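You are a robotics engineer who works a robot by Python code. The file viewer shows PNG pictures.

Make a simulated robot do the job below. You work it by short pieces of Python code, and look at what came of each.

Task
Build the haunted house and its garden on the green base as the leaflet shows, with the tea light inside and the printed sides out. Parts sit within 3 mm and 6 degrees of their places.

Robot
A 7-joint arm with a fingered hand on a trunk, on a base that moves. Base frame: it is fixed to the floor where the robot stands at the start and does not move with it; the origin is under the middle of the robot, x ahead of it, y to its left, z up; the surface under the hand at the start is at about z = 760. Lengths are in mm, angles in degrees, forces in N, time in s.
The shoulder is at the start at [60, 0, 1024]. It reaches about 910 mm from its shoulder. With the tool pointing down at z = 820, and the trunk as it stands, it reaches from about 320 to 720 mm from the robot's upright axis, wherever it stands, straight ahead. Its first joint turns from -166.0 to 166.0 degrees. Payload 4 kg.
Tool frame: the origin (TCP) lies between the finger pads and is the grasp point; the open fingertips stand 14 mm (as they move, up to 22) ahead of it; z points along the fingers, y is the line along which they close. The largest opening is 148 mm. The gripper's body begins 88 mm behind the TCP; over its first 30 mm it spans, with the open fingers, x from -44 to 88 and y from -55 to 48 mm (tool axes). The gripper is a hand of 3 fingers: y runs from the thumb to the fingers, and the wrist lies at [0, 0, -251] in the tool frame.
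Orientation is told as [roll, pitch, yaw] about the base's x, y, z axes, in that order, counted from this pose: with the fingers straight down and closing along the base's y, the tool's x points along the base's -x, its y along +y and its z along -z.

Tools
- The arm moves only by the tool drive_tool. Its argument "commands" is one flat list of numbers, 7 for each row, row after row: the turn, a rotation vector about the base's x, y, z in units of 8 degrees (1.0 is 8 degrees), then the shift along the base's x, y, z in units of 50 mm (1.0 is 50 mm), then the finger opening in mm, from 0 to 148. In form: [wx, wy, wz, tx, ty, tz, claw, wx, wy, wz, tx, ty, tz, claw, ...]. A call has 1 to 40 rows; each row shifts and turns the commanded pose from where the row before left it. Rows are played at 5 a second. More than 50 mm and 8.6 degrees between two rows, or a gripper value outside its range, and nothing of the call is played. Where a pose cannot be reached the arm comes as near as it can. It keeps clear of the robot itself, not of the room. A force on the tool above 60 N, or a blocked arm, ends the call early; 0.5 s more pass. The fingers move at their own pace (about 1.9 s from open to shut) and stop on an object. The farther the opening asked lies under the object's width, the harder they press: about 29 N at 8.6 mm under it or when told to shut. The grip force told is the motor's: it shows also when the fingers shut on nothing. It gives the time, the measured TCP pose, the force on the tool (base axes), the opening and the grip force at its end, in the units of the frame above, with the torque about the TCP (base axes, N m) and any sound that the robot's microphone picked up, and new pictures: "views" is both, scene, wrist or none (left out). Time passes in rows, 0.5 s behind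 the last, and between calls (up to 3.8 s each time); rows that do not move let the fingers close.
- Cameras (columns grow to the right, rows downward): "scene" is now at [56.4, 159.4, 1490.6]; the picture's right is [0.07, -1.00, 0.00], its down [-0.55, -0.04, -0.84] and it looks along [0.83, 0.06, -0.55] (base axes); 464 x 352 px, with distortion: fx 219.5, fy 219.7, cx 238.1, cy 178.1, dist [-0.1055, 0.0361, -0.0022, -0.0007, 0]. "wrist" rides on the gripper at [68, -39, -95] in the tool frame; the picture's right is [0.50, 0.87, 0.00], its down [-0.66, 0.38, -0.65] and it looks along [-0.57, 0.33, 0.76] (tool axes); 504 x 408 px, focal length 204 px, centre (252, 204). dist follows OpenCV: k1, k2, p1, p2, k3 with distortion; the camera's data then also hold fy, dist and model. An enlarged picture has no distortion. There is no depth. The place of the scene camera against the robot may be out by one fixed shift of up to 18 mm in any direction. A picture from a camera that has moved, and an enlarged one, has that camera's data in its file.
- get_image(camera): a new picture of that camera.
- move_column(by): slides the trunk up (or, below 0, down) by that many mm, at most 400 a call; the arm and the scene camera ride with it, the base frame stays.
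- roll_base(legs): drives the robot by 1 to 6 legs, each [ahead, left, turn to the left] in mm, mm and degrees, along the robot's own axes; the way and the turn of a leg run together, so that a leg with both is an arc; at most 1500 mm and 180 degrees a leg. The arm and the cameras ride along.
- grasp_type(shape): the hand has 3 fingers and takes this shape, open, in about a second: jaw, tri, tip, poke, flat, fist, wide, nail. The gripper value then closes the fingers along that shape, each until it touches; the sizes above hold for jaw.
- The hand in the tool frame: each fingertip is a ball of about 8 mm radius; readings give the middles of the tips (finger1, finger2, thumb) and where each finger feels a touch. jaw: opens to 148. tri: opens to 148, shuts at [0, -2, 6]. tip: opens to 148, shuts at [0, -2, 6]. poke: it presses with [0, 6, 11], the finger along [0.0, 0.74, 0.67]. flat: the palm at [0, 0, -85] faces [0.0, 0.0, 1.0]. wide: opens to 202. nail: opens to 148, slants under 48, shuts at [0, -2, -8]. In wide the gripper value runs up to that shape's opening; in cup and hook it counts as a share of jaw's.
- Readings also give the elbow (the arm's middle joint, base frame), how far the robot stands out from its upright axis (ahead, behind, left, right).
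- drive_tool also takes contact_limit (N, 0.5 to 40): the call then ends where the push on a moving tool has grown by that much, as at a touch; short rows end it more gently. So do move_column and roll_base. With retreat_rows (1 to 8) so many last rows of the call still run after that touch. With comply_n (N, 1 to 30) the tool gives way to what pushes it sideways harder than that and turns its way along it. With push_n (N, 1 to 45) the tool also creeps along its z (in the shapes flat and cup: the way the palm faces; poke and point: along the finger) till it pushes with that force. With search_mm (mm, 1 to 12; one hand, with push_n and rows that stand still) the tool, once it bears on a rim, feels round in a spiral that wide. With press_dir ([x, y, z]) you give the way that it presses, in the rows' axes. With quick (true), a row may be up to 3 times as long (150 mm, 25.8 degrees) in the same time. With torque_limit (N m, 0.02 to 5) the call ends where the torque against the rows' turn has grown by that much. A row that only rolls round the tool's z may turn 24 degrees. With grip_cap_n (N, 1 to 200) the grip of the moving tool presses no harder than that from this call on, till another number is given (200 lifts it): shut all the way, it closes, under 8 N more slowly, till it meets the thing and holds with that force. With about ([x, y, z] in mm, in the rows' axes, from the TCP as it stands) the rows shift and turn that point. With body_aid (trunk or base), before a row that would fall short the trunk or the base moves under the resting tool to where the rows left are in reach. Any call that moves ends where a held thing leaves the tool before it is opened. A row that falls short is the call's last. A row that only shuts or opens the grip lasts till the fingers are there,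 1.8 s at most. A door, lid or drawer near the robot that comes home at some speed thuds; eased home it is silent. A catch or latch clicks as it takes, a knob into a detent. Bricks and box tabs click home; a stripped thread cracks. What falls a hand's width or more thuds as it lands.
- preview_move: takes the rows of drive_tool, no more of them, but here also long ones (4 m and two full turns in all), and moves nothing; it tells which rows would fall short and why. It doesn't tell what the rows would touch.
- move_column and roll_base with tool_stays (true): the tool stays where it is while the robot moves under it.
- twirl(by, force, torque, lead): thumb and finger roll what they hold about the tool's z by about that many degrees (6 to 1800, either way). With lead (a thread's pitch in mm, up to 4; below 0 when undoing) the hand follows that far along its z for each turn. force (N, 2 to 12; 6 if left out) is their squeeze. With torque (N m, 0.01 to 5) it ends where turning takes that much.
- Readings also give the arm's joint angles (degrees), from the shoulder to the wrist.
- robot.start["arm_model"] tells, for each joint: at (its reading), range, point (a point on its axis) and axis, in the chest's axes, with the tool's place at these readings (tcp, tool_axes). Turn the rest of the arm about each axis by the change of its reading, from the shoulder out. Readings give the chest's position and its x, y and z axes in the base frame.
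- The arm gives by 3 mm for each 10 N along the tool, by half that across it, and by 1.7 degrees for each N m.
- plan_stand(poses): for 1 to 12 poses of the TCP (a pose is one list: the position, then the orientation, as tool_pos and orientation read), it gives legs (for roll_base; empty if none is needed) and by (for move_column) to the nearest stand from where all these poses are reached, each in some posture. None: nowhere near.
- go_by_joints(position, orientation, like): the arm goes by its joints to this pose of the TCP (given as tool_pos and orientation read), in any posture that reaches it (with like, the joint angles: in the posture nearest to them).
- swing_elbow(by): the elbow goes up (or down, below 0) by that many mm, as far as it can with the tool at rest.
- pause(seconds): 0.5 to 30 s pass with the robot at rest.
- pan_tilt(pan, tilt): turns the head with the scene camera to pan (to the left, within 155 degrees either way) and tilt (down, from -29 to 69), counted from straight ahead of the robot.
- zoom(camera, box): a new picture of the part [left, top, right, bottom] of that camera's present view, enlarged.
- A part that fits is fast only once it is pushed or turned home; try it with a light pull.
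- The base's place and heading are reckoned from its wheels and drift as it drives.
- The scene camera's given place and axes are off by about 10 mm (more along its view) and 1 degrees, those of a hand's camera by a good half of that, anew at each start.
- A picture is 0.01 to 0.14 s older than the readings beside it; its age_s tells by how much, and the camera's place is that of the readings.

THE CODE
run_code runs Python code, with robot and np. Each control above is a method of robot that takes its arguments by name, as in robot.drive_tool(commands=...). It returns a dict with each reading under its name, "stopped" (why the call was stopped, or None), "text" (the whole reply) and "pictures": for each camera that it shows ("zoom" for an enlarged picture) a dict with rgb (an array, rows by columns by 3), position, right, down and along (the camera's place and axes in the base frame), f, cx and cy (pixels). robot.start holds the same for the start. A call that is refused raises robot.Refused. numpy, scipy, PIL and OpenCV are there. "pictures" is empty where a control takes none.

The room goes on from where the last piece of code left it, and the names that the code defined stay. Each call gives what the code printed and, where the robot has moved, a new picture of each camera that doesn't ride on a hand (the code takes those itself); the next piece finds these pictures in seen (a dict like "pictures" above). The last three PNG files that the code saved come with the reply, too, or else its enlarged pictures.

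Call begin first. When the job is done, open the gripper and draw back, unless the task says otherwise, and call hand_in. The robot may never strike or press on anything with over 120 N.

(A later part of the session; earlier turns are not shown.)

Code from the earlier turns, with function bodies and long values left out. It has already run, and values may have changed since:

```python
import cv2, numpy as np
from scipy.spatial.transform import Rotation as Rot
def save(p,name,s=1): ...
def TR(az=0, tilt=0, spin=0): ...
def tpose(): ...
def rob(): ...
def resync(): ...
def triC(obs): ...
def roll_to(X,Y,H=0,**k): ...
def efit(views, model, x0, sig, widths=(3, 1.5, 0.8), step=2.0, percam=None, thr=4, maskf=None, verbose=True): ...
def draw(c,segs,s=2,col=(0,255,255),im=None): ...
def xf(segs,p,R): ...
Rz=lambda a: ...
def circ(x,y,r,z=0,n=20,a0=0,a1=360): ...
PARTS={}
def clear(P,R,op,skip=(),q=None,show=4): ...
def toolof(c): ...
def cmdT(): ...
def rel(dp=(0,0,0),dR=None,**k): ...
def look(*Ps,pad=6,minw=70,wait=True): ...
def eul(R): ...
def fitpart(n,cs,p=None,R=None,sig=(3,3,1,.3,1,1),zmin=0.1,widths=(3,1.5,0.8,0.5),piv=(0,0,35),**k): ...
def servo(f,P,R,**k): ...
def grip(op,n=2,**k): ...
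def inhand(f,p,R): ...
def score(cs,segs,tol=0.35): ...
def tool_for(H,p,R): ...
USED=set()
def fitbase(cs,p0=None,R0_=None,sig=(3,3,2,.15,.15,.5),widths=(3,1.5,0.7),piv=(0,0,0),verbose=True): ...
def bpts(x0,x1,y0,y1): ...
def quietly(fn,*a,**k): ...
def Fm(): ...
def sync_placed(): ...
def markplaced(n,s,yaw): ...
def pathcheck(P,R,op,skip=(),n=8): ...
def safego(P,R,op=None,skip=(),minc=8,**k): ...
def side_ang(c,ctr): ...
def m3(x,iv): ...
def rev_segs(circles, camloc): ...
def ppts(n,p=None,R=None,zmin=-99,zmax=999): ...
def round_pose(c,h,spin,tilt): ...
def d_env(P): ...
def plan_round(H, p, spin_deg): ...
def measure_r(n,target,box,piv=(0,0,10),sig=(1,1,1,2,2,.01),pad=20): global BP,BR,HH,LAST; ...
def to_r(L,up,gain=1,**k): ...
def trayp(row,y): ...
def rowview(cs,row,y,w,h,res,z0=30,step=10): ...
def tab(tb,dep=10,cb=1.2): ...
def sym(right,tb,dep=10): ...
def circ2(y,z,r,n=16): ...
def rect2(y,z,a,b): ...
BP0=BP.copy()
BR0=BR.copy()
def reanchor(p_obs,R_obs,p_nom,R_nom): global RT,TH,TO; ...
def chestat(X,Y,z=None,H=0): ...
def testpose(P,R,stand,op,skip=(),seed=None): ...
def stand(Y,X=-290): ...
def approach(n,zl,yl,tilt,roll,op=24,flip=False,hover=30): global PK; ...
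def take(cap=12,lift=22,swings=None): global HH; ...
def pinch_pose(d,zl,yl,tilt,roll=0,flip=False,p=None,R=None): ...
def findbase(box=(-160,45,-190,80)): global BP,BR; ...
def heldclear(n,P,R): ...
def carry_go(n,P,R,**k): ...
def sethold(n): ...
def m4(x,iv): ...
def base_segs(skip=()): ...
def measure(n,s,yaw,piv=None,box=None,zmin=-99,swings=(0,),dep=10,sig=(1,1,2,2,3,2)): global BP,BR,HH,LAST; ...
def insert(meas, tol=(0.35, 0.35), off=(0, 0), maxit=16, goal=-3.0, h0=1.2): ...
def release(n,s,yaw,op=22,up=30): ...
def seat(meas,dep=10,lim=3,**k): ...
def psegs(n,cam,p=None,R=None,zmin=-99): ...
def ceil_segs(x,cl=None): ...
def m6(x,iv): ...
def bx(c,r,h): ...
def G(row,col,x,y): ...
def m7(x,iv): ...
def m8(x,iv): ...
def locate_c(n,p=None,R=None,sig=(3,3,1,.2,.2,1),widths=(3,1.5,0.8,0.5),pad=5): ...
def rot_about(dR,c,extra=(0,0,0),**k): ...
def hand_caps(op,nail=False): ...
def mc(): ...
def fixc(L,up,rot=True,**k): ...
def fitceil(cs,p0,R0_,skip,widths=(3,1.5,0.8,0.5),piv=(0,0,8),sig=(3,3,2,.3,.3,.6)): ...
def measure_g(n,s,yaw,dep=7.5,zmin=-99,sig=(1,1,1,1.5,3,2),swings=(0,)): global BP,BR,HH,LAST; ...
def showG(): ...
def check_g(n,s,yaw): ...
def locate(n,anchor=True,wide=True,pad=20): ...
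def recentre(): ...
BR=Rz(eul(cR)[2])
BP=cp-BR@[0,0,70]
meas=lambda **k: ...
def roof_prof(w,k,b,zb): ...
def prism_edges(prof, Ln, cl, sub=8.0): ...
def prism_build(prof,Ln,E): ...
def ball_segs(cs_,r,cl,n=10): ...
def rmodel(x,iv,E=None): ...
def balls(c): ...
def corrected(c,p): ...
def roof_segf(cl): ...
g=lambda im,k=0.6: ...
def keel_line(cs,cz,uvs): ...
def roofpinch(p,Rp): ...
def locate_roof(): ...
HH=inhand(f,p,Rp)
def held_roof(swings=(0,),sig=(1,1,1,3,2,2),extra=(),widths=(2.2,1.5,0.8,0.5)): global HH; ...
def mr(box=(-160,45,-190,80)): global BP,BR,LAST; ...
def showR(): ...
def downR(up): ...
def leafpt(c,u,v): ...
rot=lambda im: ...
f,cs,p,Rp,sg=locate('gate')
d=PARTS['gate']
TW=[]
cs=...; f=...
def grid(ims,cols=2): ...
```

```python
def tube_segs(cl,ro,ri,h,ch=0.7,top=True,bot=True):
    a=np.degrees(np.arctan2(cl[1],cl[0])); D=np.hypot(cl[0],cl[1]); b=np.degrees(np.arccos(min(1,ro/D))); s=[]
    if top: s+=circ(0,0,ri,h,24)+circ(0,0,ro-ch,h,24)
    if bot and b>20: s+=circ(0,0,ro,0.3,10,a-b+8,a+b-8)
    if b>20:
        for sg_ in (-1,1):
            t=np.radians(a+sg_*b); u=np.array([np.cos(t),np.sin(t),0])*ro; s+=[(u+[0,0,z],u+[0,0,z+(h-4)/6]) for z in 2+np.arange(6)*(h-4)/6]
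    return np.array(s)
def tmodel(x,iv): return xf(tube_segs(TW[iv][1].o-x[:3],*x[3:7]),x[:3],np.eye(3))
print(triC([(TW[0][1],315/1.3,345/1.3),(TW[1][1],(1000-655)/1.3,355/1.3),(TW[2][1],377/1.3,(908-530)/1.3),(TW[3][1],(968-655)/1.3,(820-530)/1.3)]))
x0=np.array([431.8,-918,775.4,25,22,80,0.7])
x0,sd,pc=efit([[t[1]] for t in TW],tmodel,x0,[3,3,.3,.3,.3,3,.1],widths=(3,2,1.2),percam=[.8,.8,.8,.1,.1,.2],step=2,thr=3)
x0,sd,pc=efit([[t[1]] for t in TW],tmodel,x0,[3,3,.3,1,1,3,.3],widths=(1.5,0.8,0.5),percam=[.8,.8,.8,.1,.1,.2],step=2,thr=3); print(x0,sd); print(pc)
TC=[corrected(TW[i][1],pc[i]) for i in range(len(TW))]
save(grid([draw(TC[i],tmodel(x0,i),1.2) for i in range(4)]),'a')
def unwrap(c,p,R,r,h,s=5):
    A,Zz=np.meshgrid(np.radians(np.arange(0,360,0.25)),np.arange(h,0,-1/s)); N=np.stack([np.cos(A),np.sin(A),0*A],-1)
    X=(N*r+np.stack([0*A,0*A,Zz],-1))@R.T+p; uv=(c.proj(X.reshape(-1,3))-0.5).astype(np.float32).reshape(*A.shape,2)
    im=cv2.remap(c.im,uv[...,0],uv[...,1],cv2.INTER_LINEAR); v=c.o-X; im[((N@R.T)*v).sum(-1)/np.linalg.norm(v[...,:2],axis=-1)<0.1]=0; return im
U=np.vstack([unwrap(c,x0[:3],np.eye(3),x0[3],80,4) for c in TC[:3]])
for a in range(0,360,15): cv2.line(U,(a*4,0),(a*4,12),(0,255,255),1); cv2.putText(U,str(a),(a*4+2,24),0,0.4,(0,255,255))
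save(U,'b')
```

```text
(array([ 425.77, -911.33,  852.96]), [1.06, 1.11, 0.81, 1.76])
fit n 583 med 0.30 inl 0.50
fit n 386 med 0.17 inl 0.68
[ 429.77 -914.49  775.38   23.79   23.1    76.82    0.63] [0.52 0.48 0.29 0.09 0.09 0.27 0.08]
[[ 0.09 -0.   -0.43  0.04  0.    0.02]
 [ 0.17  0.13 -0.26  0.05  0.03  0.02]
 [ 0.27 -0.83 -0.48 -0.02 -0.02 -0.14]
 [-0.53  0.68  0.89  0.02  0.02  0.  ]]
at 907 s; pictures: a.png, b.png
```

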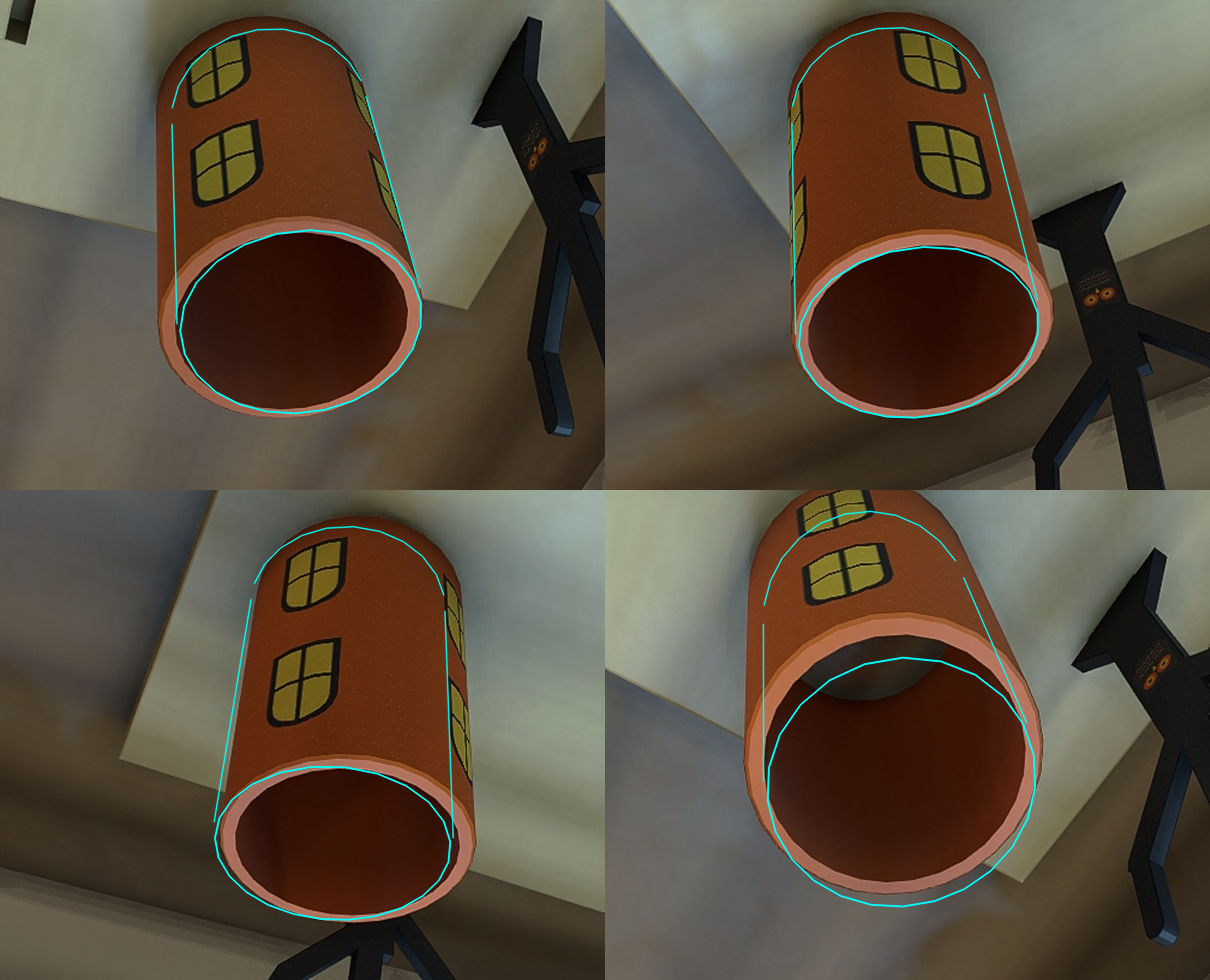

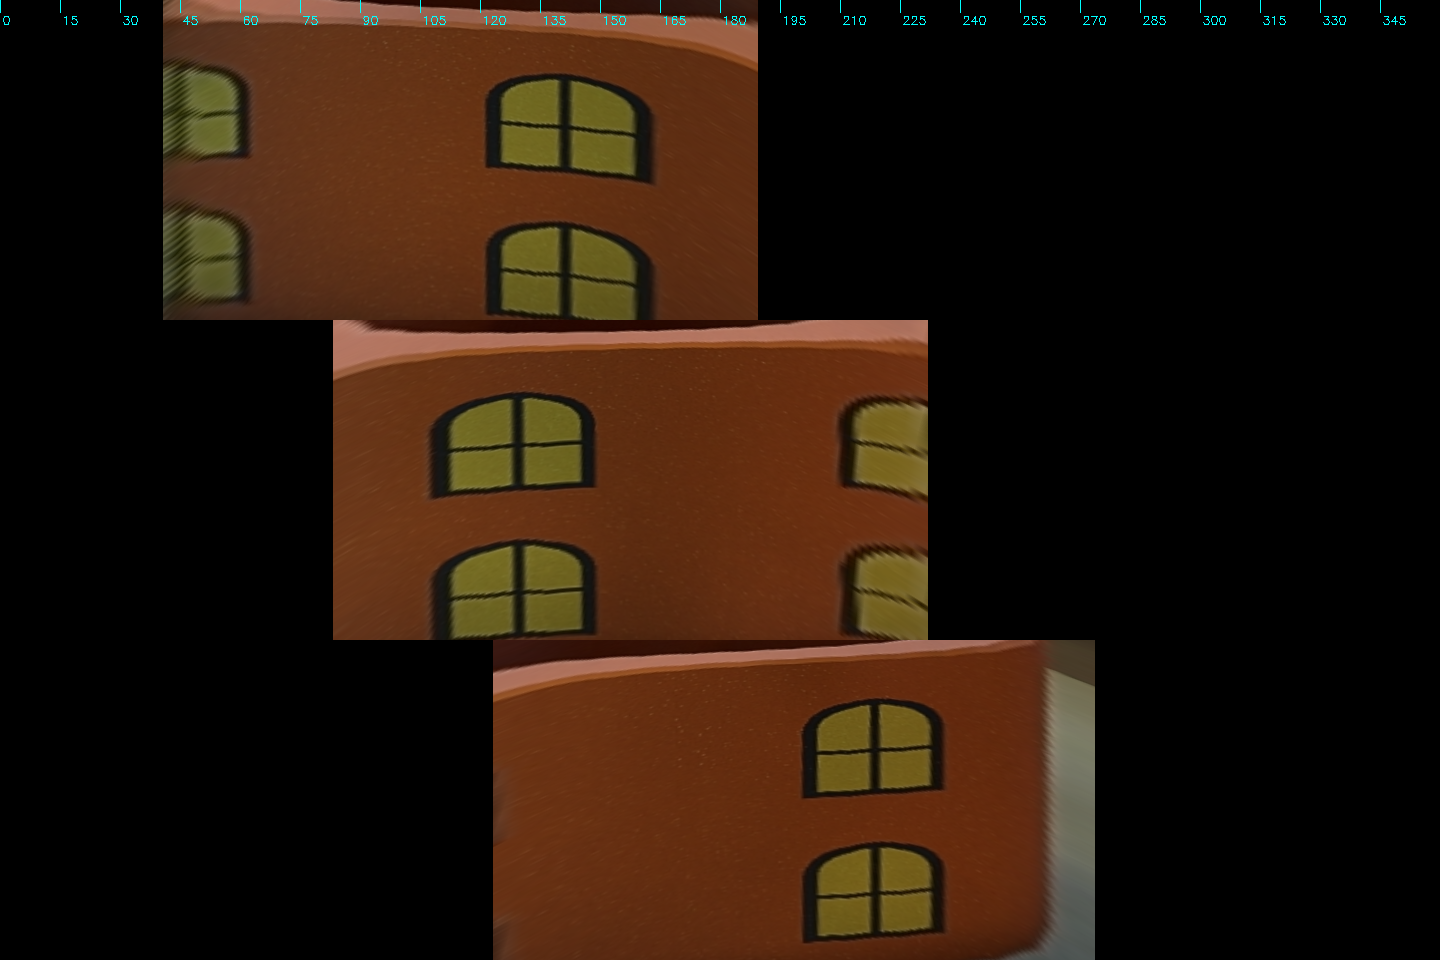

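```python
x0=np.array([425.8,-911.6,775.4,25,22,76.5,0.7])
x0,sd,pc=efit([[t[1]] for t in TW],tmodel,x0,[3,3,.3,.2,.2,3,.05],widths=(2,1.5,1.0),percam=[.8,.8,.8,.1,.1,.2],step=2,thr=3); print(x0)
x0,sd,pc=efit([[t[1]] for t in TW],tmodel,x0,[3,3,.3,1,1,3,.3],widths=(1.5,0.8,0.5),percam=[.8,.8,.8,.1,.1,.2],step=2,thr=3); print(x0,sd); print(pc)
TC=[corrected(TW[i][1],pc[i]) for i in range(len(TW))]
save(grid([draw(TC[i],tmodel(x0,i),1.2) for i in range(4)]),'a')
def showU(U,name='b'):
    for a in range(0,360,15): cv2.line(U,(a*4,0),(a*4,12),(0,255,255),1); cv2.putText(U,str(a),(a*4+2,24),0,0.4,(0,255,255))
    save(U,name)
showU(np.vstack([unwrap(c,x0[:3],np.eye(3),x0[3],80,4) for c in TC[:3]]))
```

```text
fit n 827 med 0.13 inl 0.69
[ 426.8  -911.55  775.76   24.95   23.21   75.71    0.86]
fit n 788 med 0.08 inl 0.84
[ 426.87 -911.83  775.84   25.06   23.86   75.67    1.09] [0.49 0.46 0.29 0.06 0.07 0.19 0.05]
[[ 0.02  0.51 -1.31  0.11 -0.    0.04]
 [-0.66  0.66 -0.34  0.11  0.02  0.05]
 [ 0.16 -0.46 -0.3   0.02  0.02 -0.08]
 [ 0.47 -0.72  1.36  0.01 -0.03 -0.  ]]
at 907 s; pictures: a.png, b.png
```

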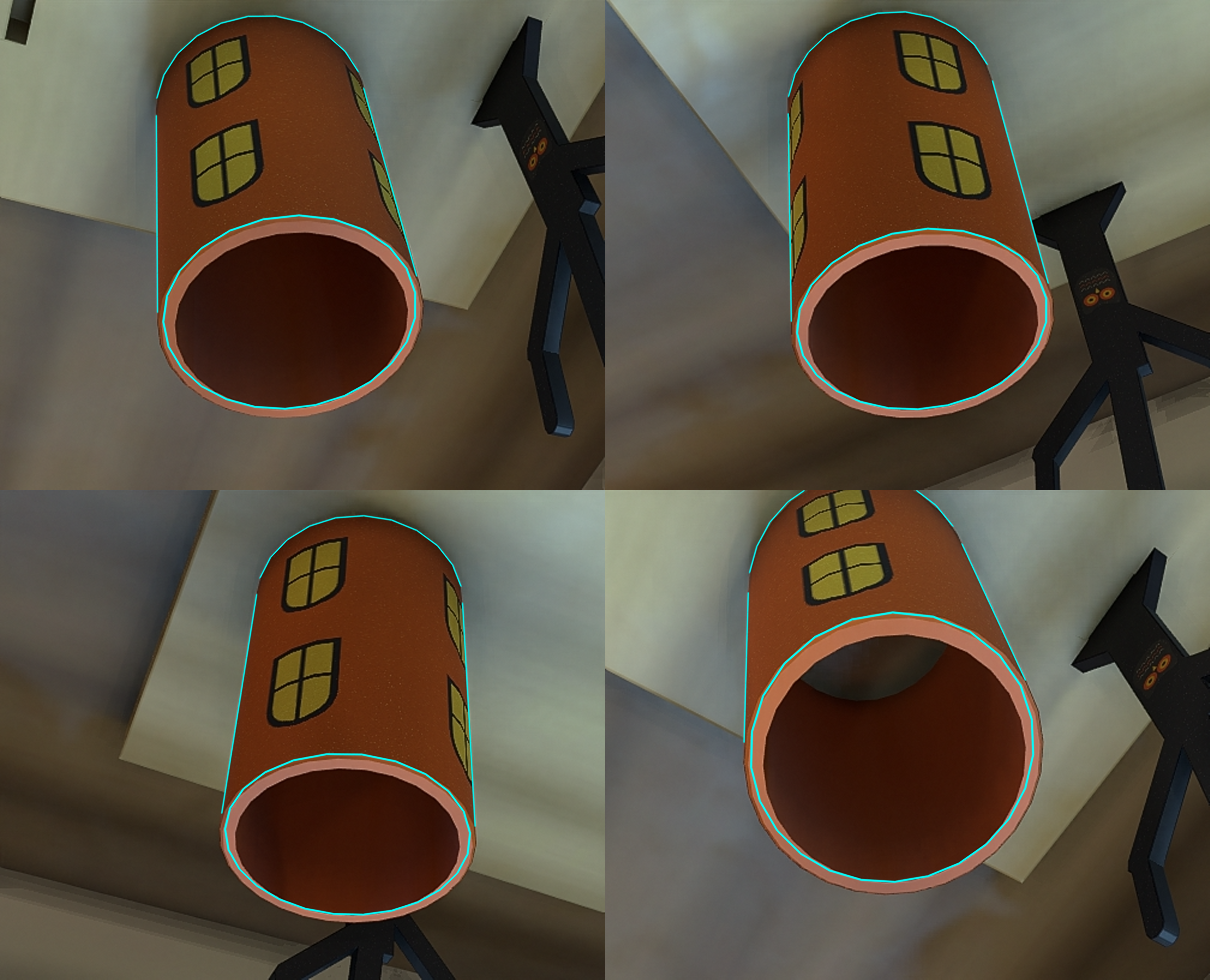

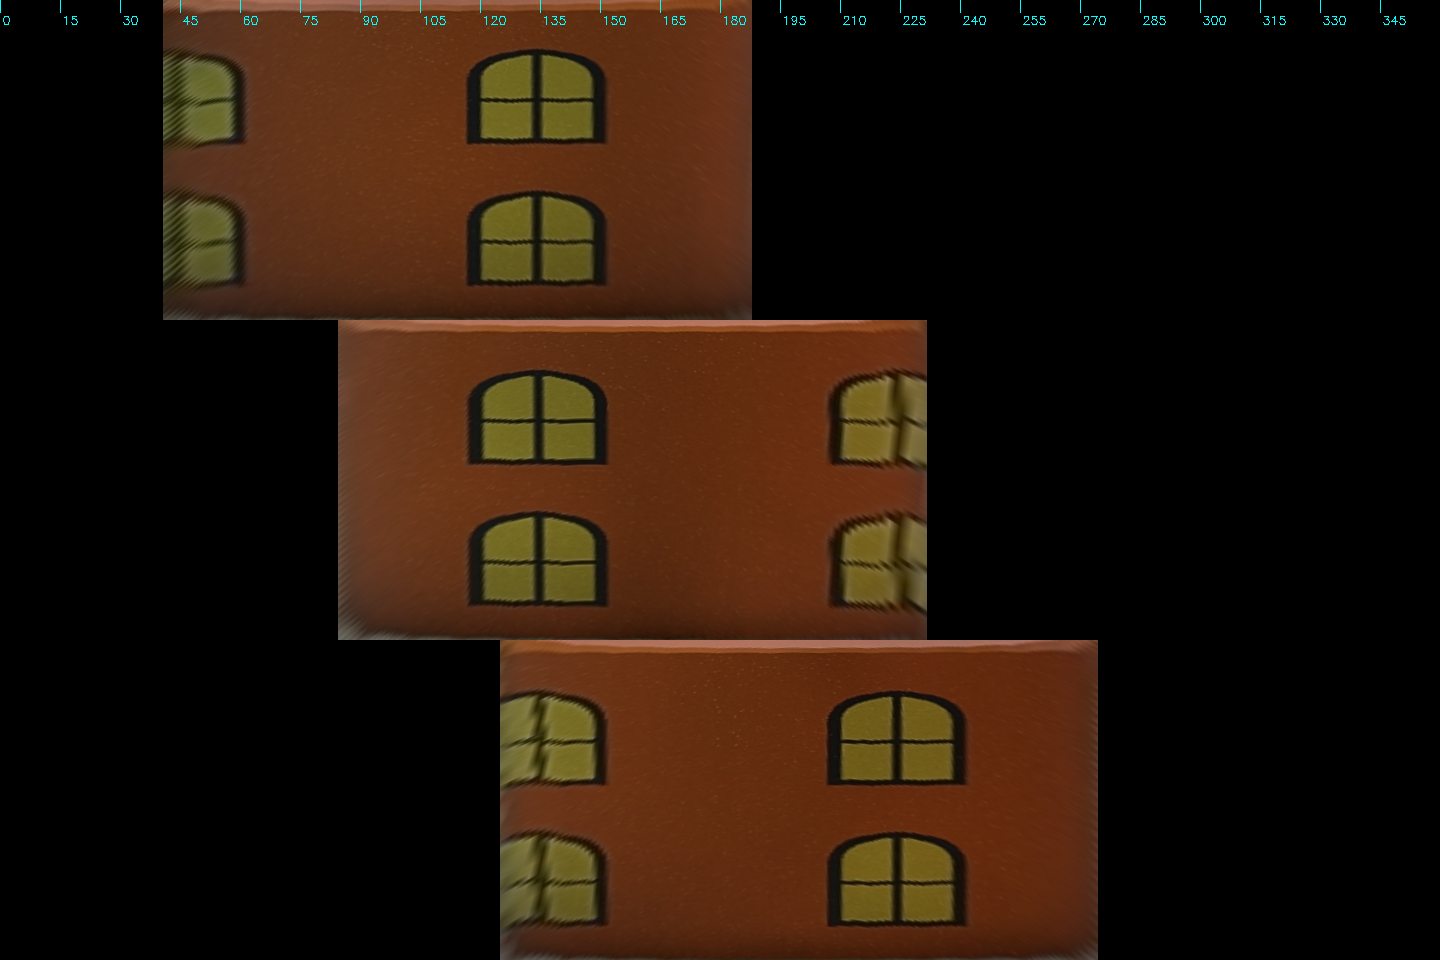

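```python
def win_segs(cl,r,zs,ha,hh,yaw=0,lim=52):
    a=np.degrees(np.arctan2(cl[1],cl[0])); s=[]; pt=lambda t,z:np.array([r*np.cos(np.radians(t)),r*np.sin(np.radians(t)),z])
    for c in np.array([45,135,225,315])+yaw:
        for t in (c-ha,c+ha):
            nrm=pt(t,0)/r; v=(cl-pt(t,0))[:2]
            if nrm[:2]@v/np.linalg.norm(v)>np.cos(np.radians(lim)):
                for z in zs: s+=[(pt(t,z+0.7),pt(t,z+hh*0.55)),(pt(t,z+hh*0.75),pt(t,z+hh)),(pt(t+np.sign(c-t)*1.5,z),pt(c-np.sign(c-t)*2.5,z))]
    return s
def tmodel(x,iv):
    cl=TW[iv][1].o-x[:3]; cl0=TW[iv][1].o-np.array([426.5,-911.6,775.6])
    return xf(np.vstack([tube_segs(cl,*x[3:7]),np.array(win_segs(cl0,x[3],x[7:9],x[9],14,x[10],lim=50)).reshape(-1,2,3)]),x[:3],np.eye(3))
x0=np.array([426.3,-911.6,775.6,25,22,77.8,0.7,9.8,45.3,13.8,-0.7])
x0,sd,pc=efit([[t[1]] for t in TW],tmodel,x0,[2,2,.3,.1,.1,1,.05,1,1,.3,.5],widths=(1.2,1.0,0.6),percam=[.8,.8,.8,.1,.1,.2],step=1.5,thr=3); print(x0)
x0,sd,pc=efit([[t[1]] for t in TW],tmodel,x0,[3,3,.3,1,1,3,.3,1,1,.3,.3],widths=(0.8,0.5),percam=[.8,.8,.8,.1,.1,.2],step=1.5,thr=3); print(x0,sd); print(pc)
TC=[corrected(TW[i][1],pc[i]) for i in range(len(TW))]
save(grid([draw(TC[i],tmodel(x0,i),1.2) for i in range(4)]),'a'); TWX=x0.copy()
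p,Rp,sg=fitpart('tree',[t[2] for t in TW[:2]],sig=(3,3,.5,.2,1,1),zmin=0); print('tree',p,eul(Rp),PARTS['tree']['p'])
```

```text
fit n 1180 med 0.06 inl 0.92
[ 427.23 -911.94  775.68   25.1    21.91   77.01    0.7    10.05   44.65   13.94   -0.68]
fit n 1082 med 0.05 inl 0.90
[ 426.75 -911.71  775.76   25.08   21.88   77.49    0.72   10.66   45.27   13.93   -0.82] [0.48 0.45 0.29 0.06 0.06 0.19 0.03 0.37 0.25 0.09 0.13]
[[-0.23  0.67  0.34  0.04 -0.05  0.05]
 [-0.14  0.26 -0.6  -0.05  0.04  0.11]
 [ 0.07 -0.42 -0.2   0.03  0.04 -0.07]
 [ 0.3  -0.58 -0.11  0.03 -0.06 -0.07]]
 fit n 761 med 0.13 inl 0.78 d [0.05, -0.04, -0.11, -0.0, -0.06, -0.01] sd [0.06, 0.04, 0.08, 0.05, 0.06, 0.13]
tree [ 480.49 -886.81  776.13] [-0.31, -0.11, -2.19] [ 482.29 -885.59  775.1 ]
at 907 s; pictures: a.png
```

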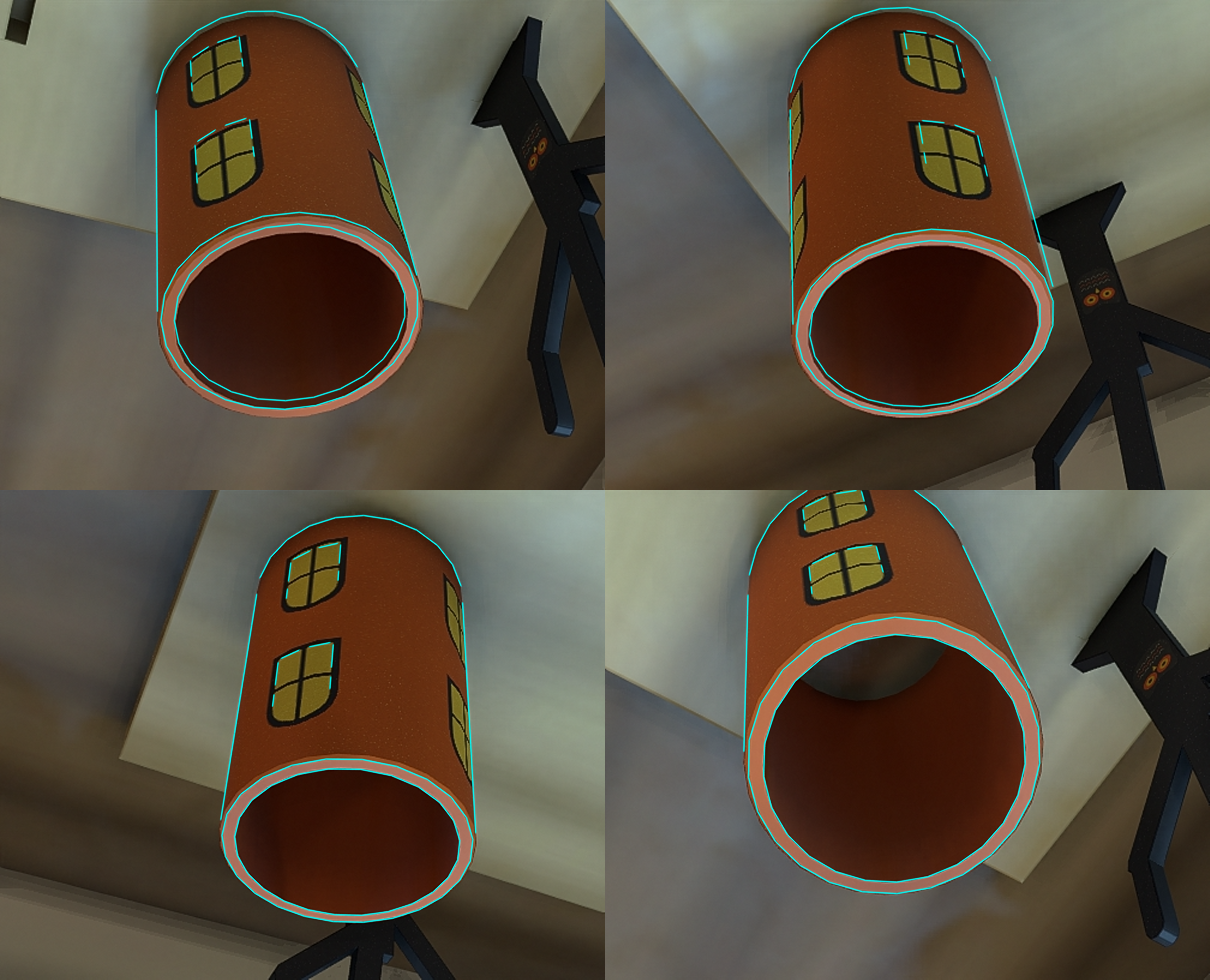

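```python
def tower_segf(cl): return np.vstack([tube_segs(cl,*TD[:4]),np.array(win_segs(cl,TD[0],TD[4:6],TD[6],14,0,lim=50)).reshape(-1,2,3)])
TD=[25,22,78,0.7,9.8,45.3,13.9]
PARTS['tower']=dict(rev=[(-1,0),(25,0),(25,78),(-1,78)],p=np.array([426.6,-911.7,775.5]),R=Rz(-0.8),segf=tower_segf)
def multifit(n,cs,p,R,sig,offs=None,piv=(0,0,35),widths=(1.5,1.0,0.7,0.5),d=1.5,zmin=-99):
    out=[]
    for off in offs or [(0,0,0),(d,0,0),(-d,0,0),(0,d,0),(0,-d,0),(0,0,d),(0,0,-d)]:
        try: (p1,R1,sg),txt=quietly(fitpart,n,cs,p+np.array(off,float),R,sig=sig,zmin=zmin,piv=piv,widths=widths)
        except ValueError: continue
        out.append((int(score(cs,sg)),p1,R1,sg,txt))
    sc,p1,R1,sg,txt=max(out,key=lambda o:o[0]); return p1,R1,sg,txt[:28]+str([o[0] for o in out])
TC=[]
for t in TW:
    d=PARTS['tower']; p,Rp,sg,txt=multifit('tower',[t[1]],d['p'],d['R'],(1.5,1.5,1.5,.1,.1,.5)); print(p,eul(Rp),txt)
    TC.append(corrected(t[1],np.r_[d['p']-p,0,0,0]))
x0=np.r_[PARTS['tower']['p'],TD,-0.8]
x0,sd,pc=efit([[c] for c in TC],tmodel,x0,[3,3,.3,1,1,3,.3,1,1,.3,.3],widths=(0.7,0.5),percam=[.8,.8,.8,.1,.1,.2],step=1.5,thr=3); print(x0,sd); print(pc)
TC=[corrected(TC[i],pc[i]) for i in range(len(TW))]
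save(grid([draw(TC[i],tmodel(x0,i),1.2) for i in range(4)]),'a')
```

```text
[ 426.69 -912.72  777.43] [-0.15, 0.05, -0.88]  fit n 336 med 0.08 inl 1.00[324, 162, 186, 188, 330, 330, 187]
[ 427.62 -913.04  775.98] [-0.13, -0.05, -0.48]  fit n 336 med 0.07 inl 0.93[324, 324, 196, 90, 325, 325, 212]
[ 426.92 -911.19  775.48] [-0.02, -0.11, -0.69]  fit n 336 med 0.09 inl 0.98[320, 320, 320, 320, 321, 320, 320]
[ 426.21 -911.1   775.44] [-0.02, 0.08, -0.69]  fit n 308 med 0.06 inl 1.00[306, 306, 306, 306, 306, 306, 306]
fit n 1317 med 0.04 inl 0.98
[ 426.88 -911.66  775.49   25.12   21.94   77.68    0.69    9.87   45.26   13.92   -0.74] [0.48 0.45 0.29 0.06 0.06 0.18 0.03 0.22 0.2  0.08 0.12]
[[-0.24 -0.08  0.04  0.04 -0.06  0.08]
 [ 0.15  0.01 -0.06  0.1  -0.04 -0.12]
 [ 0.16 -0.14 -0.04  0.04  0.02 -0.02]
 [-0.13  0.16  0.11  0.03 -0.06 -0.02]]
at 907 s; pictures: a.png
```

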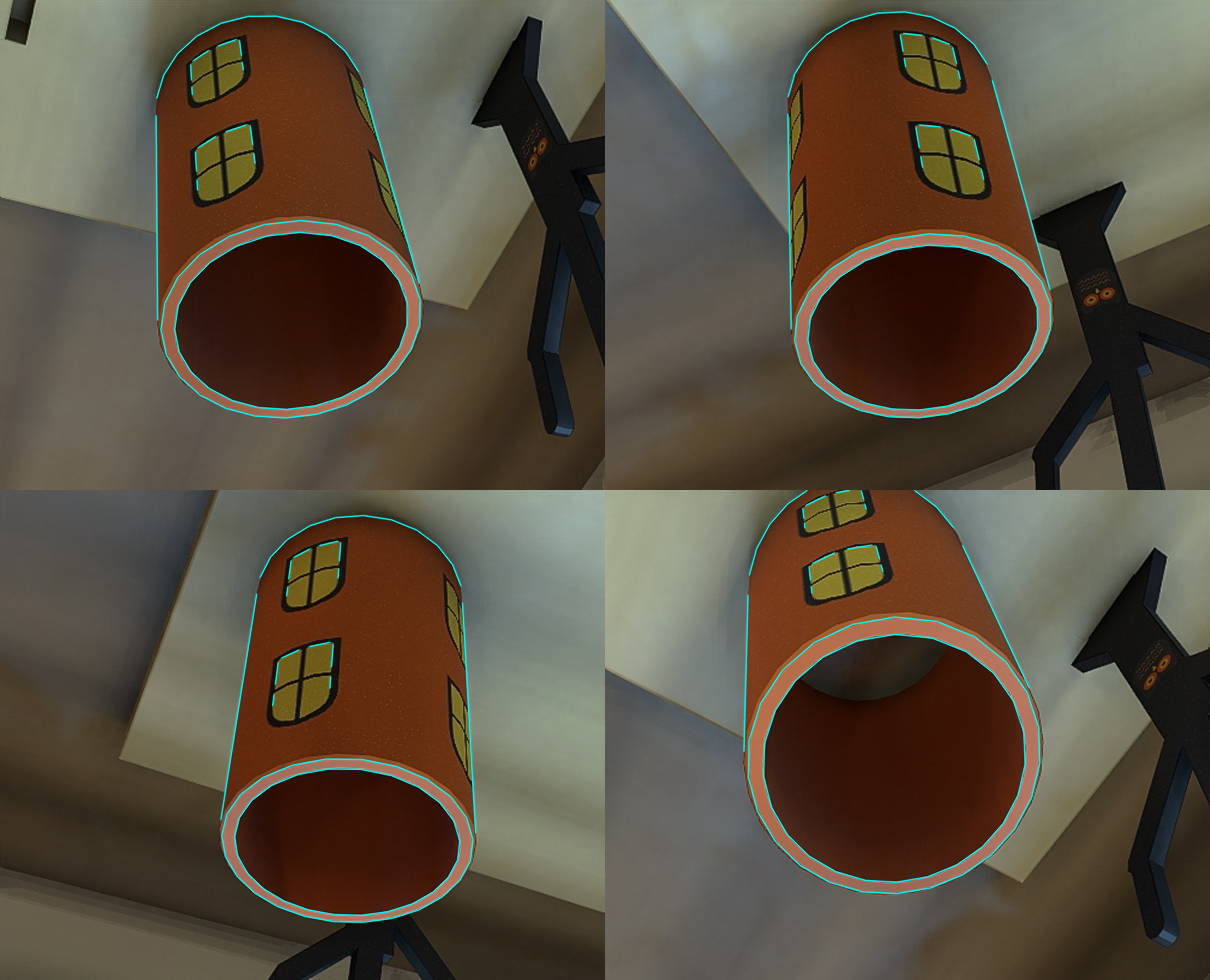

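```python
TD=[25.1,21.95,77.8,0.7,9.85,45.3,13.9]; PARTS['tower'].update(p=np.array([426.8,-911.7,775.5]),R=Rz(-0.75))
PARTS['tree']['p']=np.array([481.0,-886.2,775.1])
n='tower'; d=PARTS[n]; print(rob())
for sp in (-90,-75,-100):
  for tilt in (3,5):
    P,R=round_pose(d['p'],66,-90,tilt); R=R@Rz(-(sp+90)); print(sp,tilt,testpose(P,R,(-291,-900),62,skip=[n]))
boss=BP0+BR0@[2.3,-114.2,0]
for sp in (0,-10,10):
    P,R=round_pose(boss,66,sp,4); print('place',sp,testpose(P,R,(-289,-373),62,skip=[n]))
```

```text
(array([-294.55, -893.99]), np.float64(0.347811969776302))
-90 3 err 0.0 ext 644 q [ 1. 70.  0. 41.  0. 66. -1.] [(16.0, 'tree', 4), (55.5, 'tray', 0), (61.7, 'sill', 9), (71.5, 'table', 0)]
-90 5 err 0.0 ext 635 q [ 1. 68.  0. 46.  0. 61. -1.] [(16.8, 'tree', 4), (54.1, 'tray', 0), (65.8, 'sill', 9), (70.1, 'table', 0)]
-75 3 err 0.0 ext 644 q [  1.  70.   0.  41.   0.  66. -16.] [(28.8, 'tree', 7), (52.2, 'sill', 8), (55.5, 'tray', 0), (71.3, 'gate', 4)]
-75 5 err 0.0 ext 635 q [  1.  68.   0.  46.   0.  61. -16.] [(29.0, 'tree', 7), (54.0, 'sill', 8), (54.2, 'tray', 0), (70.2, 'table', 0)]
-100 3 err 0.0 ext 644 q [ 1. 70.  0. 41.  0. 66.  9.] [(8.5, 'tree', 4), (55.5, 'tray', 0), (56.0, 'sill', 5), (71.5, 'table', 0)]
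-100 5 err 0.0 ext 635 q [ 1. 68.  0. 46.  0. 61.  9.] [(9.3, 'tree', 4), (54.2, 'tray', 0), (57.9, 'sill', 5), (70.2, 'table', 0)]
place 0 err 0.0 ext 631 q [ -6.  66.   2.  49.   2.  65. -84.] [(12.5, 'ceil', 7), (18.8, 'roof', 4), (22.6, 'front', 4), (23.3, 'sideA', 4)]
place -10 err 0.0 ext 628 q [ -6.  65.   2.  50.   2.  63. -74.] [(5.7, 'ceil', 4), (10.3, 'roof', 4), (16.1, 'front', 4), (16.2, 'sideA', 4)]
place 10 err 0.0 ext 634 q [ -6.  67.   2.  47.   2.  66. -94.] [(5.6, 'ceil', 7), (11.5, 'roof', 7), (16.2, 'back', 7), (17.1, 'sideA', 7)]
at 907 s; pictures: none, as the robot has not moved
```

```python
def locate_r(n,sig=(1.5,1.5,1.5,.1,.1,.7),pad=8,**k):
    d=PARTS[n]; f,cs=look(ppts(n),pad=pad); p,Rp,sg,txt=multifit(n,cs,d['p'],d['R'],sig,**k); print(n,p,eul(Rp),txt); return f,cs,p,Rp,sg
def approach_r(n,h,spin,tilt,op,hover,**k):
    global PK
    d=PARTS[n]; P,R=round_pose(d['p'],h,spin,tilt)
    safego(P+[0,0,hover],R,op=op,step=15,minc=4)
    f,cs,p,Rp,sg=locate_r(n,**k); r=servo(f,*round_pose(p,h,spin,tilt),step=5,contact_limit=2.5)
    for i in range(3):
        f,cs,p,Rp,sg=locate_r(n,**k); P,R=round_pose(p,h,spin,tilt); e=P-toolof(f)[0]; print(' left',e)
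        if np.abs(e[:2]).max()<0.6 and abs(e[2])<0.8 or i==2 or r['stopped']: break
        r=servo(f,P,R,step=3,contact_limit=2.5,quiet=True)
    PK=dict(n=n,f=f,p=p,R=Rp,zl=h,yl=0); save(np.hstack([draw(f,[],1.4),draw(cs[0],sg,1.4)]),'a')
approach_r('tower',66,-90,4,62,32)
```

```text
tower [ 426.67 -912.16  776.  ] [-0.05, 0.12, -0.76]  fit n 326 med 0.04 inl 1.00[321, 310, 321, 321, 321, 321, 321]
 servo [  0.85  -0.53 -31.26] [-0.13, -0.07, -0.13]
t 910.1 T-pos [ 426.87 -911.01  846.8 ] F [-0.66  0.55 -0.1 ] Tq [-0.01, 0.01, 0.04] open 62.6 grip 0.1 stop None {}
tower [ 426.26 -911.78  774.75] [-0.04, 0.08, -0.74]  fit n 326 med 0.05 inl 1.00[323, 154, 323, 323, 323, 323, 323]
 left [ 0.26 -0.8   1.38]
 servo [ 0.26 -0.8   1.38] [-0.15, -0.02, -0.14]
tower [ 427.51 -911.92  775.81] [-0.05, 0.05, -0.81]  fit n 326 med 0.05 inl 1.00[324, 324, 324, 324, 324, 324, 324]
 left [-0.49  0.02 -0.84]
 servo [-0.49  0.02 -0.84] [0.16, -0.0, 0.2]
tower [ 428.03 -912.1   774.95] [-0.07, 0.1, -0.74]  fit n 326 med 0.05 inl 1.00[325, 325, 125, 325, 325, 325, 325]
 left [ 0.31 -0.13  0.43]
at 913 s; pictures: scene, a.png
```

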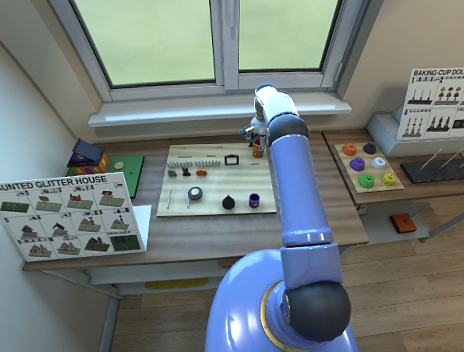

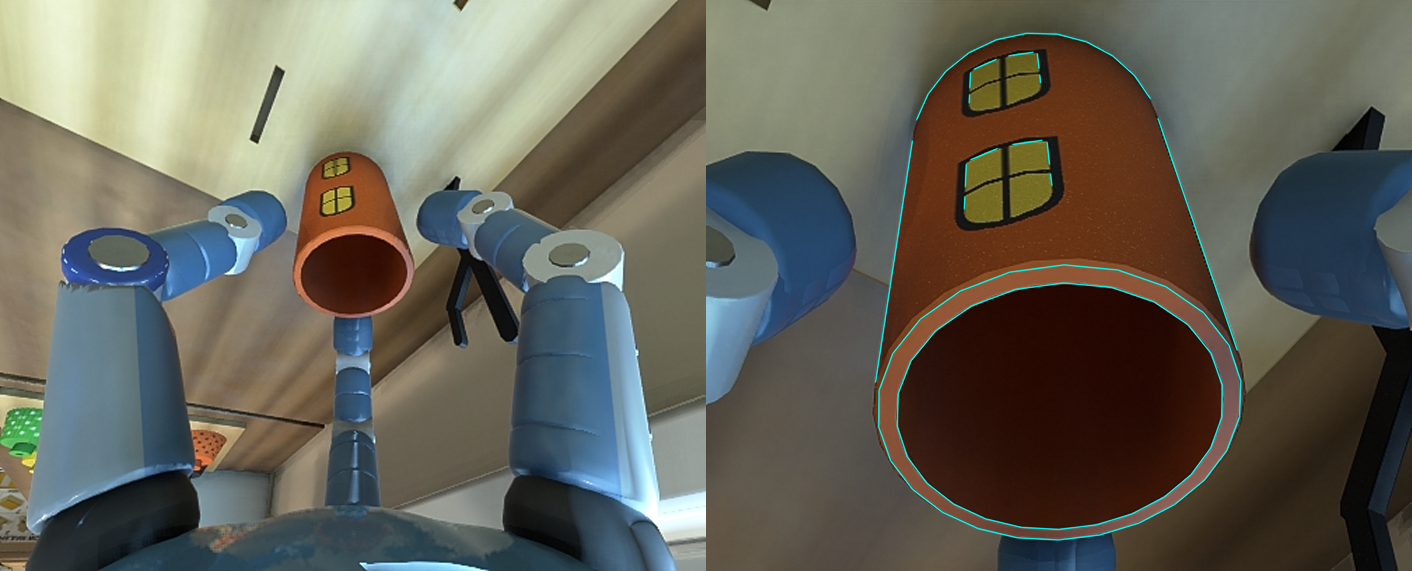

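```python
def held_r(n,sig=(1,1,1,2,2,1.5),extra=(),multi=True,pad=8):
    global HH
    piv=np.array([0,0,PK['zl']],float)
    p,R=tpose(); f,cs=look(ppts(n,p+R@HH[0],R@HH[1]),*extra,pad=pad); pt,Rt=toolof(f)
    p,Rp,sg,txt=multifit(n,cs[:1],pt+Rt@HH[0],Rt@HH[1],sig,piv=piv,d=1.2,offs=None if multi else [(0,0,0)]); Hn=inhand(f,p,Rp)
    print(txt,n,'at',p,eul(Rp),'pivot',Hn[0]+Hn[1]@piv,'turned',Rt@Rot.from_matrix(Hn[1]@HH[1].T).as_rotvec(degrees=True))
    HH=Hn; PARTS[n].update(p=p,R=Rp); return f,cs,p,Rp,sg
def take_r(d0,cap=7,lift=15):
    global HH
    n=PK['n']; HH=inhand(PK['f'],PK['p'],PK['R'])
    grip(d0+4,2,grip_cap_n=cap); r=grip(d0-12,5); print(r['fingertips'])
    r=rel([0,0,lift],step=3,contact_limit=5); print(r['fingertips'])
    f,cs,p,Rp,sg=held_r(n); save(np.hstack([draw(f,[],1.4),draw(cs[0],sg,1.4)]),'a')
take_r(50)
```

```text
t 914.1 T-pos [ 425.05 -912.59  848.8 ] F [-0.03 -0.09  0.1 ] Tq [-0.03, 0.01, -0.02] open 52.4 grip 0.1 stop None {}
t 915.6 T-pos [ 425.05 -912.59  848.8 ] F [ 0.09 -0.03  0.6 ] Tq [-0.01, -0.04, 0.0] open 45.4 grip 6.9 stop None {'touch': [[20.9, 12.3, 5.4], [-21.3, 12.4, 6.2], [0.0, -25.2, 6.4]]}
[[25.9, 14.5, 6.3], [-26.3, 14.6, 5.7], [0.1, -29.3, 5.7]]
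t 917.1 T-pos [ 426.54 -912.27  862.  ] F [-0.03  0.22 -0.7 ] Tq [0.01, 0.02, 0.01] open 45.4 grip 6.9 stop None {'touch': [[21.3, 12.6, 5.3], [-20.9, 11.7, 6.0], [-0.7, -25.1, 5.7]]}
[[25.9, 14.5, 6.3], [-26.3, 14.6, 5.7], [0.1, -29.3, 5.7]]
 fit n 285 med 0.06 inl 1.00[283, 273, 284, 283, 283, 283, 283] tower at [ 427.42 -912.01  791.34] [-0.15, -0.47, -0.06] pivot [ 0.5  -0.17  4.75] turned [-0.18 -0.44  0.65]
at 918 s; pictures: scene, a.png
```

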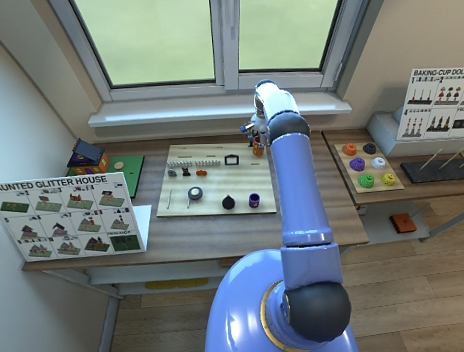

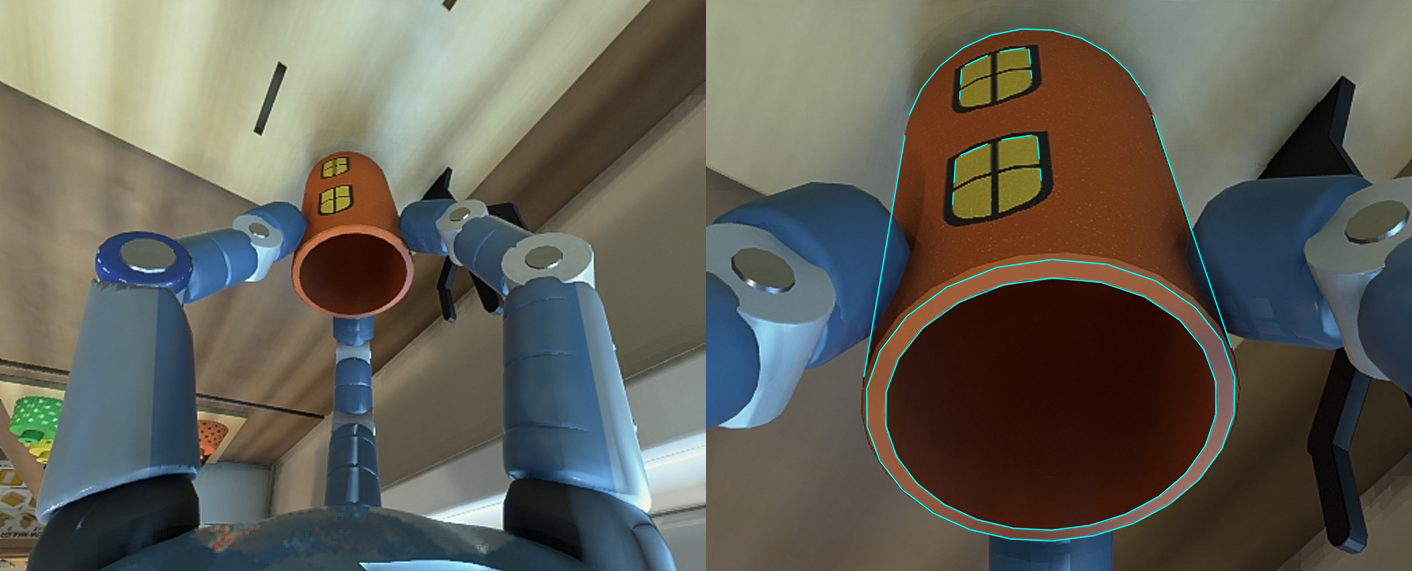

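```python
P,R=cmdT()
carry_go(n,P+[-20,0,50],R,step=12); carry_go(n,[330,-900,975],R)
stand(-372,-290); resync()
f,cs,p,Rp,sg=held_r(n)
P,R=tool_for(HH,[335,-330,880],Rz(90)); carry_go(n,P,R,astep=6); sethold(n)
save(findbase(),'b')
boss=BP+BR@[2.3,-114.2,0]
P,R=tool_for(HH,boss+[-4,-4,45],Rz(90)); print(clear(P,R,62,[n])); carry_go(n,P,R,step=15)
f,cs,p,Rp,sg=held_r(n,extra=[bpts(-160,70,-213,20)])
save(np.hstack([draw(f,[],1.4),draw(cs[1],[],1.4)]),'a')
```

```text
robot (array([-307.01, -894.17]), np.float64(-0.3521880302237008)) stop None [663.0, 344.0, 328.0, 301.0] tool [ 315.02 -902.36  971.7 ]
robot (array([-316.39, -387.64]), np.float64(-0.05218803022370366)) stop None [663.0, 345.0, 329.0, 294.0] tool [ 306.75 -391.77  972.6 ]
robot (array([-286.52, -372.91]), np.float64(0.04781196977630486)) stop None [664.0, 334.0, 328.0, 287.0] tool [ 334.18 -375.54  971.7 ]
 fit n 284 med 0.06 inl 0.96[270, 270, 270, 270, 270, 270, 270] tower at [ 334.65 -375.45  901.64] [-0.3, -0.57, -0.34] pivot [ 0.42 -0.32  4.73] turned [ 0.04 -0.14 -0.26]
base [ 398.44 -169.62  778.78] [0.15, 0.04, -0.35] score 713 153
reanchor [ 2.79 -3.12] -0.3 robot (array([-288.38, -373.39]), np.float64(0.3441865353576077))
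[(37.3, 'ceil', 6), (38.6, 'roof', 6), (44.9, 'gab2', 6), (45.6, 'gab1', 3)]
 fit n 283 med 0.07 inl 0.97[269, 268, 240, 269, 269, 269, 269] tower at [ 393.05 -285.01  827.3 ] [-0.13, -0.11, 90.19] pivot [ 0.47 -0.32  4.63] turned [0.09 0.08 0.12]
at 933 s; pictures: scene, b.png, a.png
```

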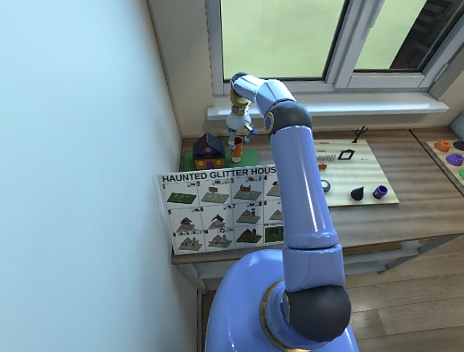

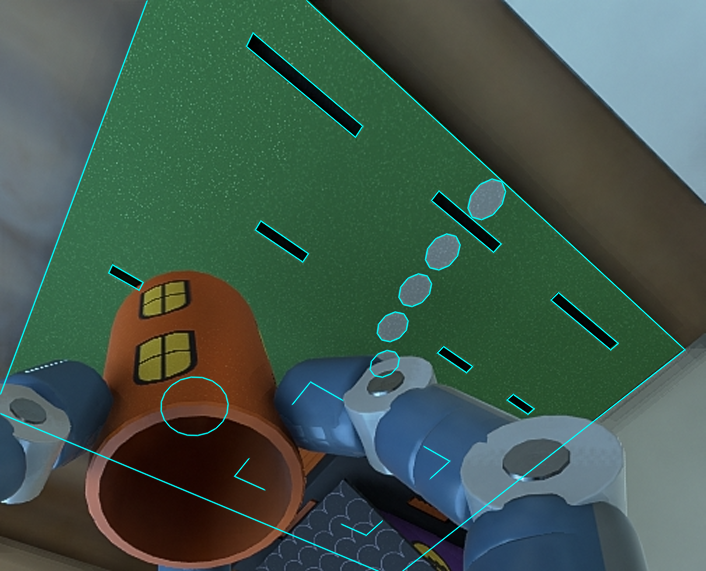

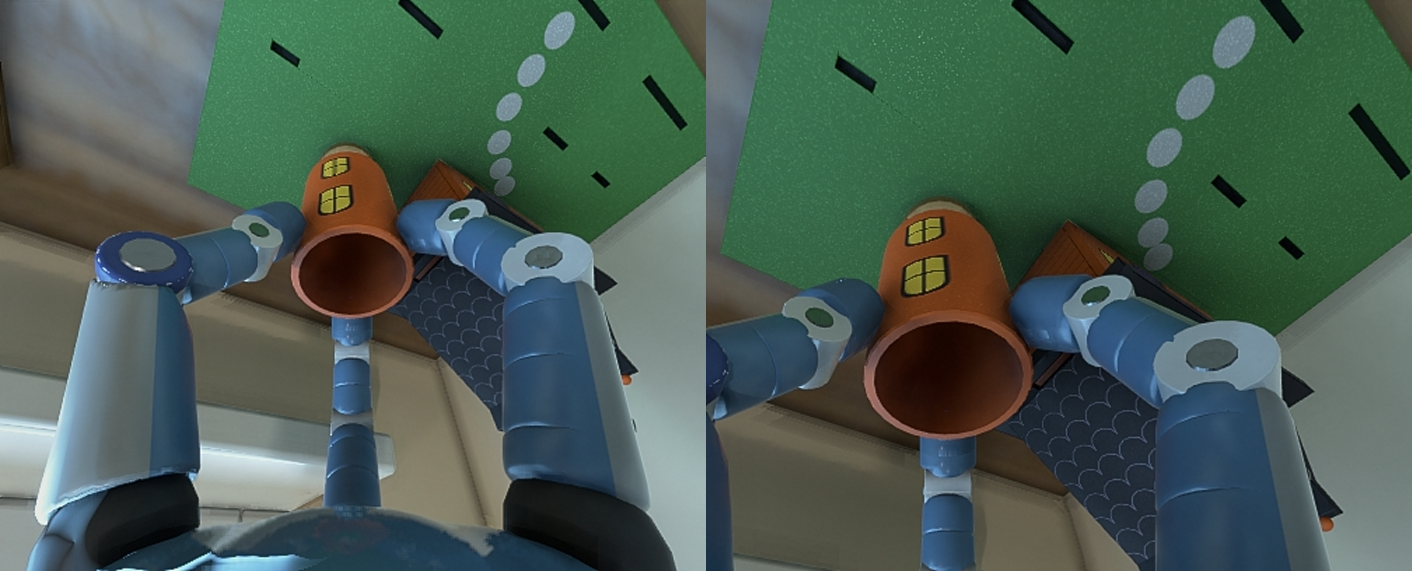

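```python
USED.add('boss')
def mround(n,target,box=(-160,70,-213,20),sig=(.7,.7,.7,1.5,1.5,1),yaw=None,extra=()):
    global BP,BR,LAST
    (f,cs,p,Rp,sg),txt=quietly(held_r,n,sig=sig,extra=[bpts(*box),*extra],multi=False)
    (bp,bR),t1=quietly(fitbase,[f],widths=(4,2)); (bp,bR),t2=quietly(fitbase,[f,cs[1]],bp,bR,widths=(1.2,0.6),piv=(target[0],target[1],0))
    ps=bp+bR@target; e=(p-ps)@bR; ax=bR.T@Rp[:,2]; rv=np.degrees([-ax[1],ax[0],0]); yw=eul(bR.T@Rp)[2]
    if yaw is not None: rv[2]=(yw-yaw+45)%90-45
    print('e',e,'rot',rv,'|',txt[:28],txt.split('pivot')[1].strip(),'|',t2[:28],'F',Fm())
    BP=bp; BR=Rz(eul(bR)[2]); sync_placed(); LAST=dict(f=f,cs=cs,p=p,R=Rp,sg=sg,bp=bp,bR=bR,ps=ps,e=e,rv=rv); return LAST
def showM():
    L=LAST; save(np.hstack([draw(L['cs'][0],L['sg'],1.5),draw(L['cs'][1],xf(base_segs(USED),L['bp'],L['bR']),1.5)]),'a')
TB=np.array([2.2,-114.2,0]); m_=lambda:mround('tower',TB,yaw=0)
L=m_(); fixc(L,20,step=6,contact_limit=2.5); L=m_(); fixc(L,12,contact_limit=2.5); L=m_(); showM()
```

```text
e [-4.29 -3.21 47.69] rot [ 0.1  -0.02  0.38] |  fit n 285 med 0.08 inl 0.96 [ 0.48 -0.34  4.61] turned [-0.    0.01 -0.02] |  fit n 1069 med 0.06 inl 0.9 F [0.34 0.04 0.01]
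e [ 0.2  -0.14 19.13] rot [0.06 0.06 0.7 ] |  fit n 282 med 0.07 inl 0.98 [ 0.67 -0.3   4.61] turned [-0.04  0.    0.84] |  fit n 758 med 0.07 inl 0.94 F [ 0.    0.1  -0.53]
e [-0.16  0.18 11.97] rot [ 0.13  0.05 -0.4 ] |  fit n 281 med 0.08 inl 0.98 [ 0.53 -0.36  4.64] turned [ 0.05 -0.02 -0.6 ] |  fit n 688 med 0.06 inl 0.95 F [-0.14  0.24 -0.04]
at 937 s; pictures: scene, a.png
```

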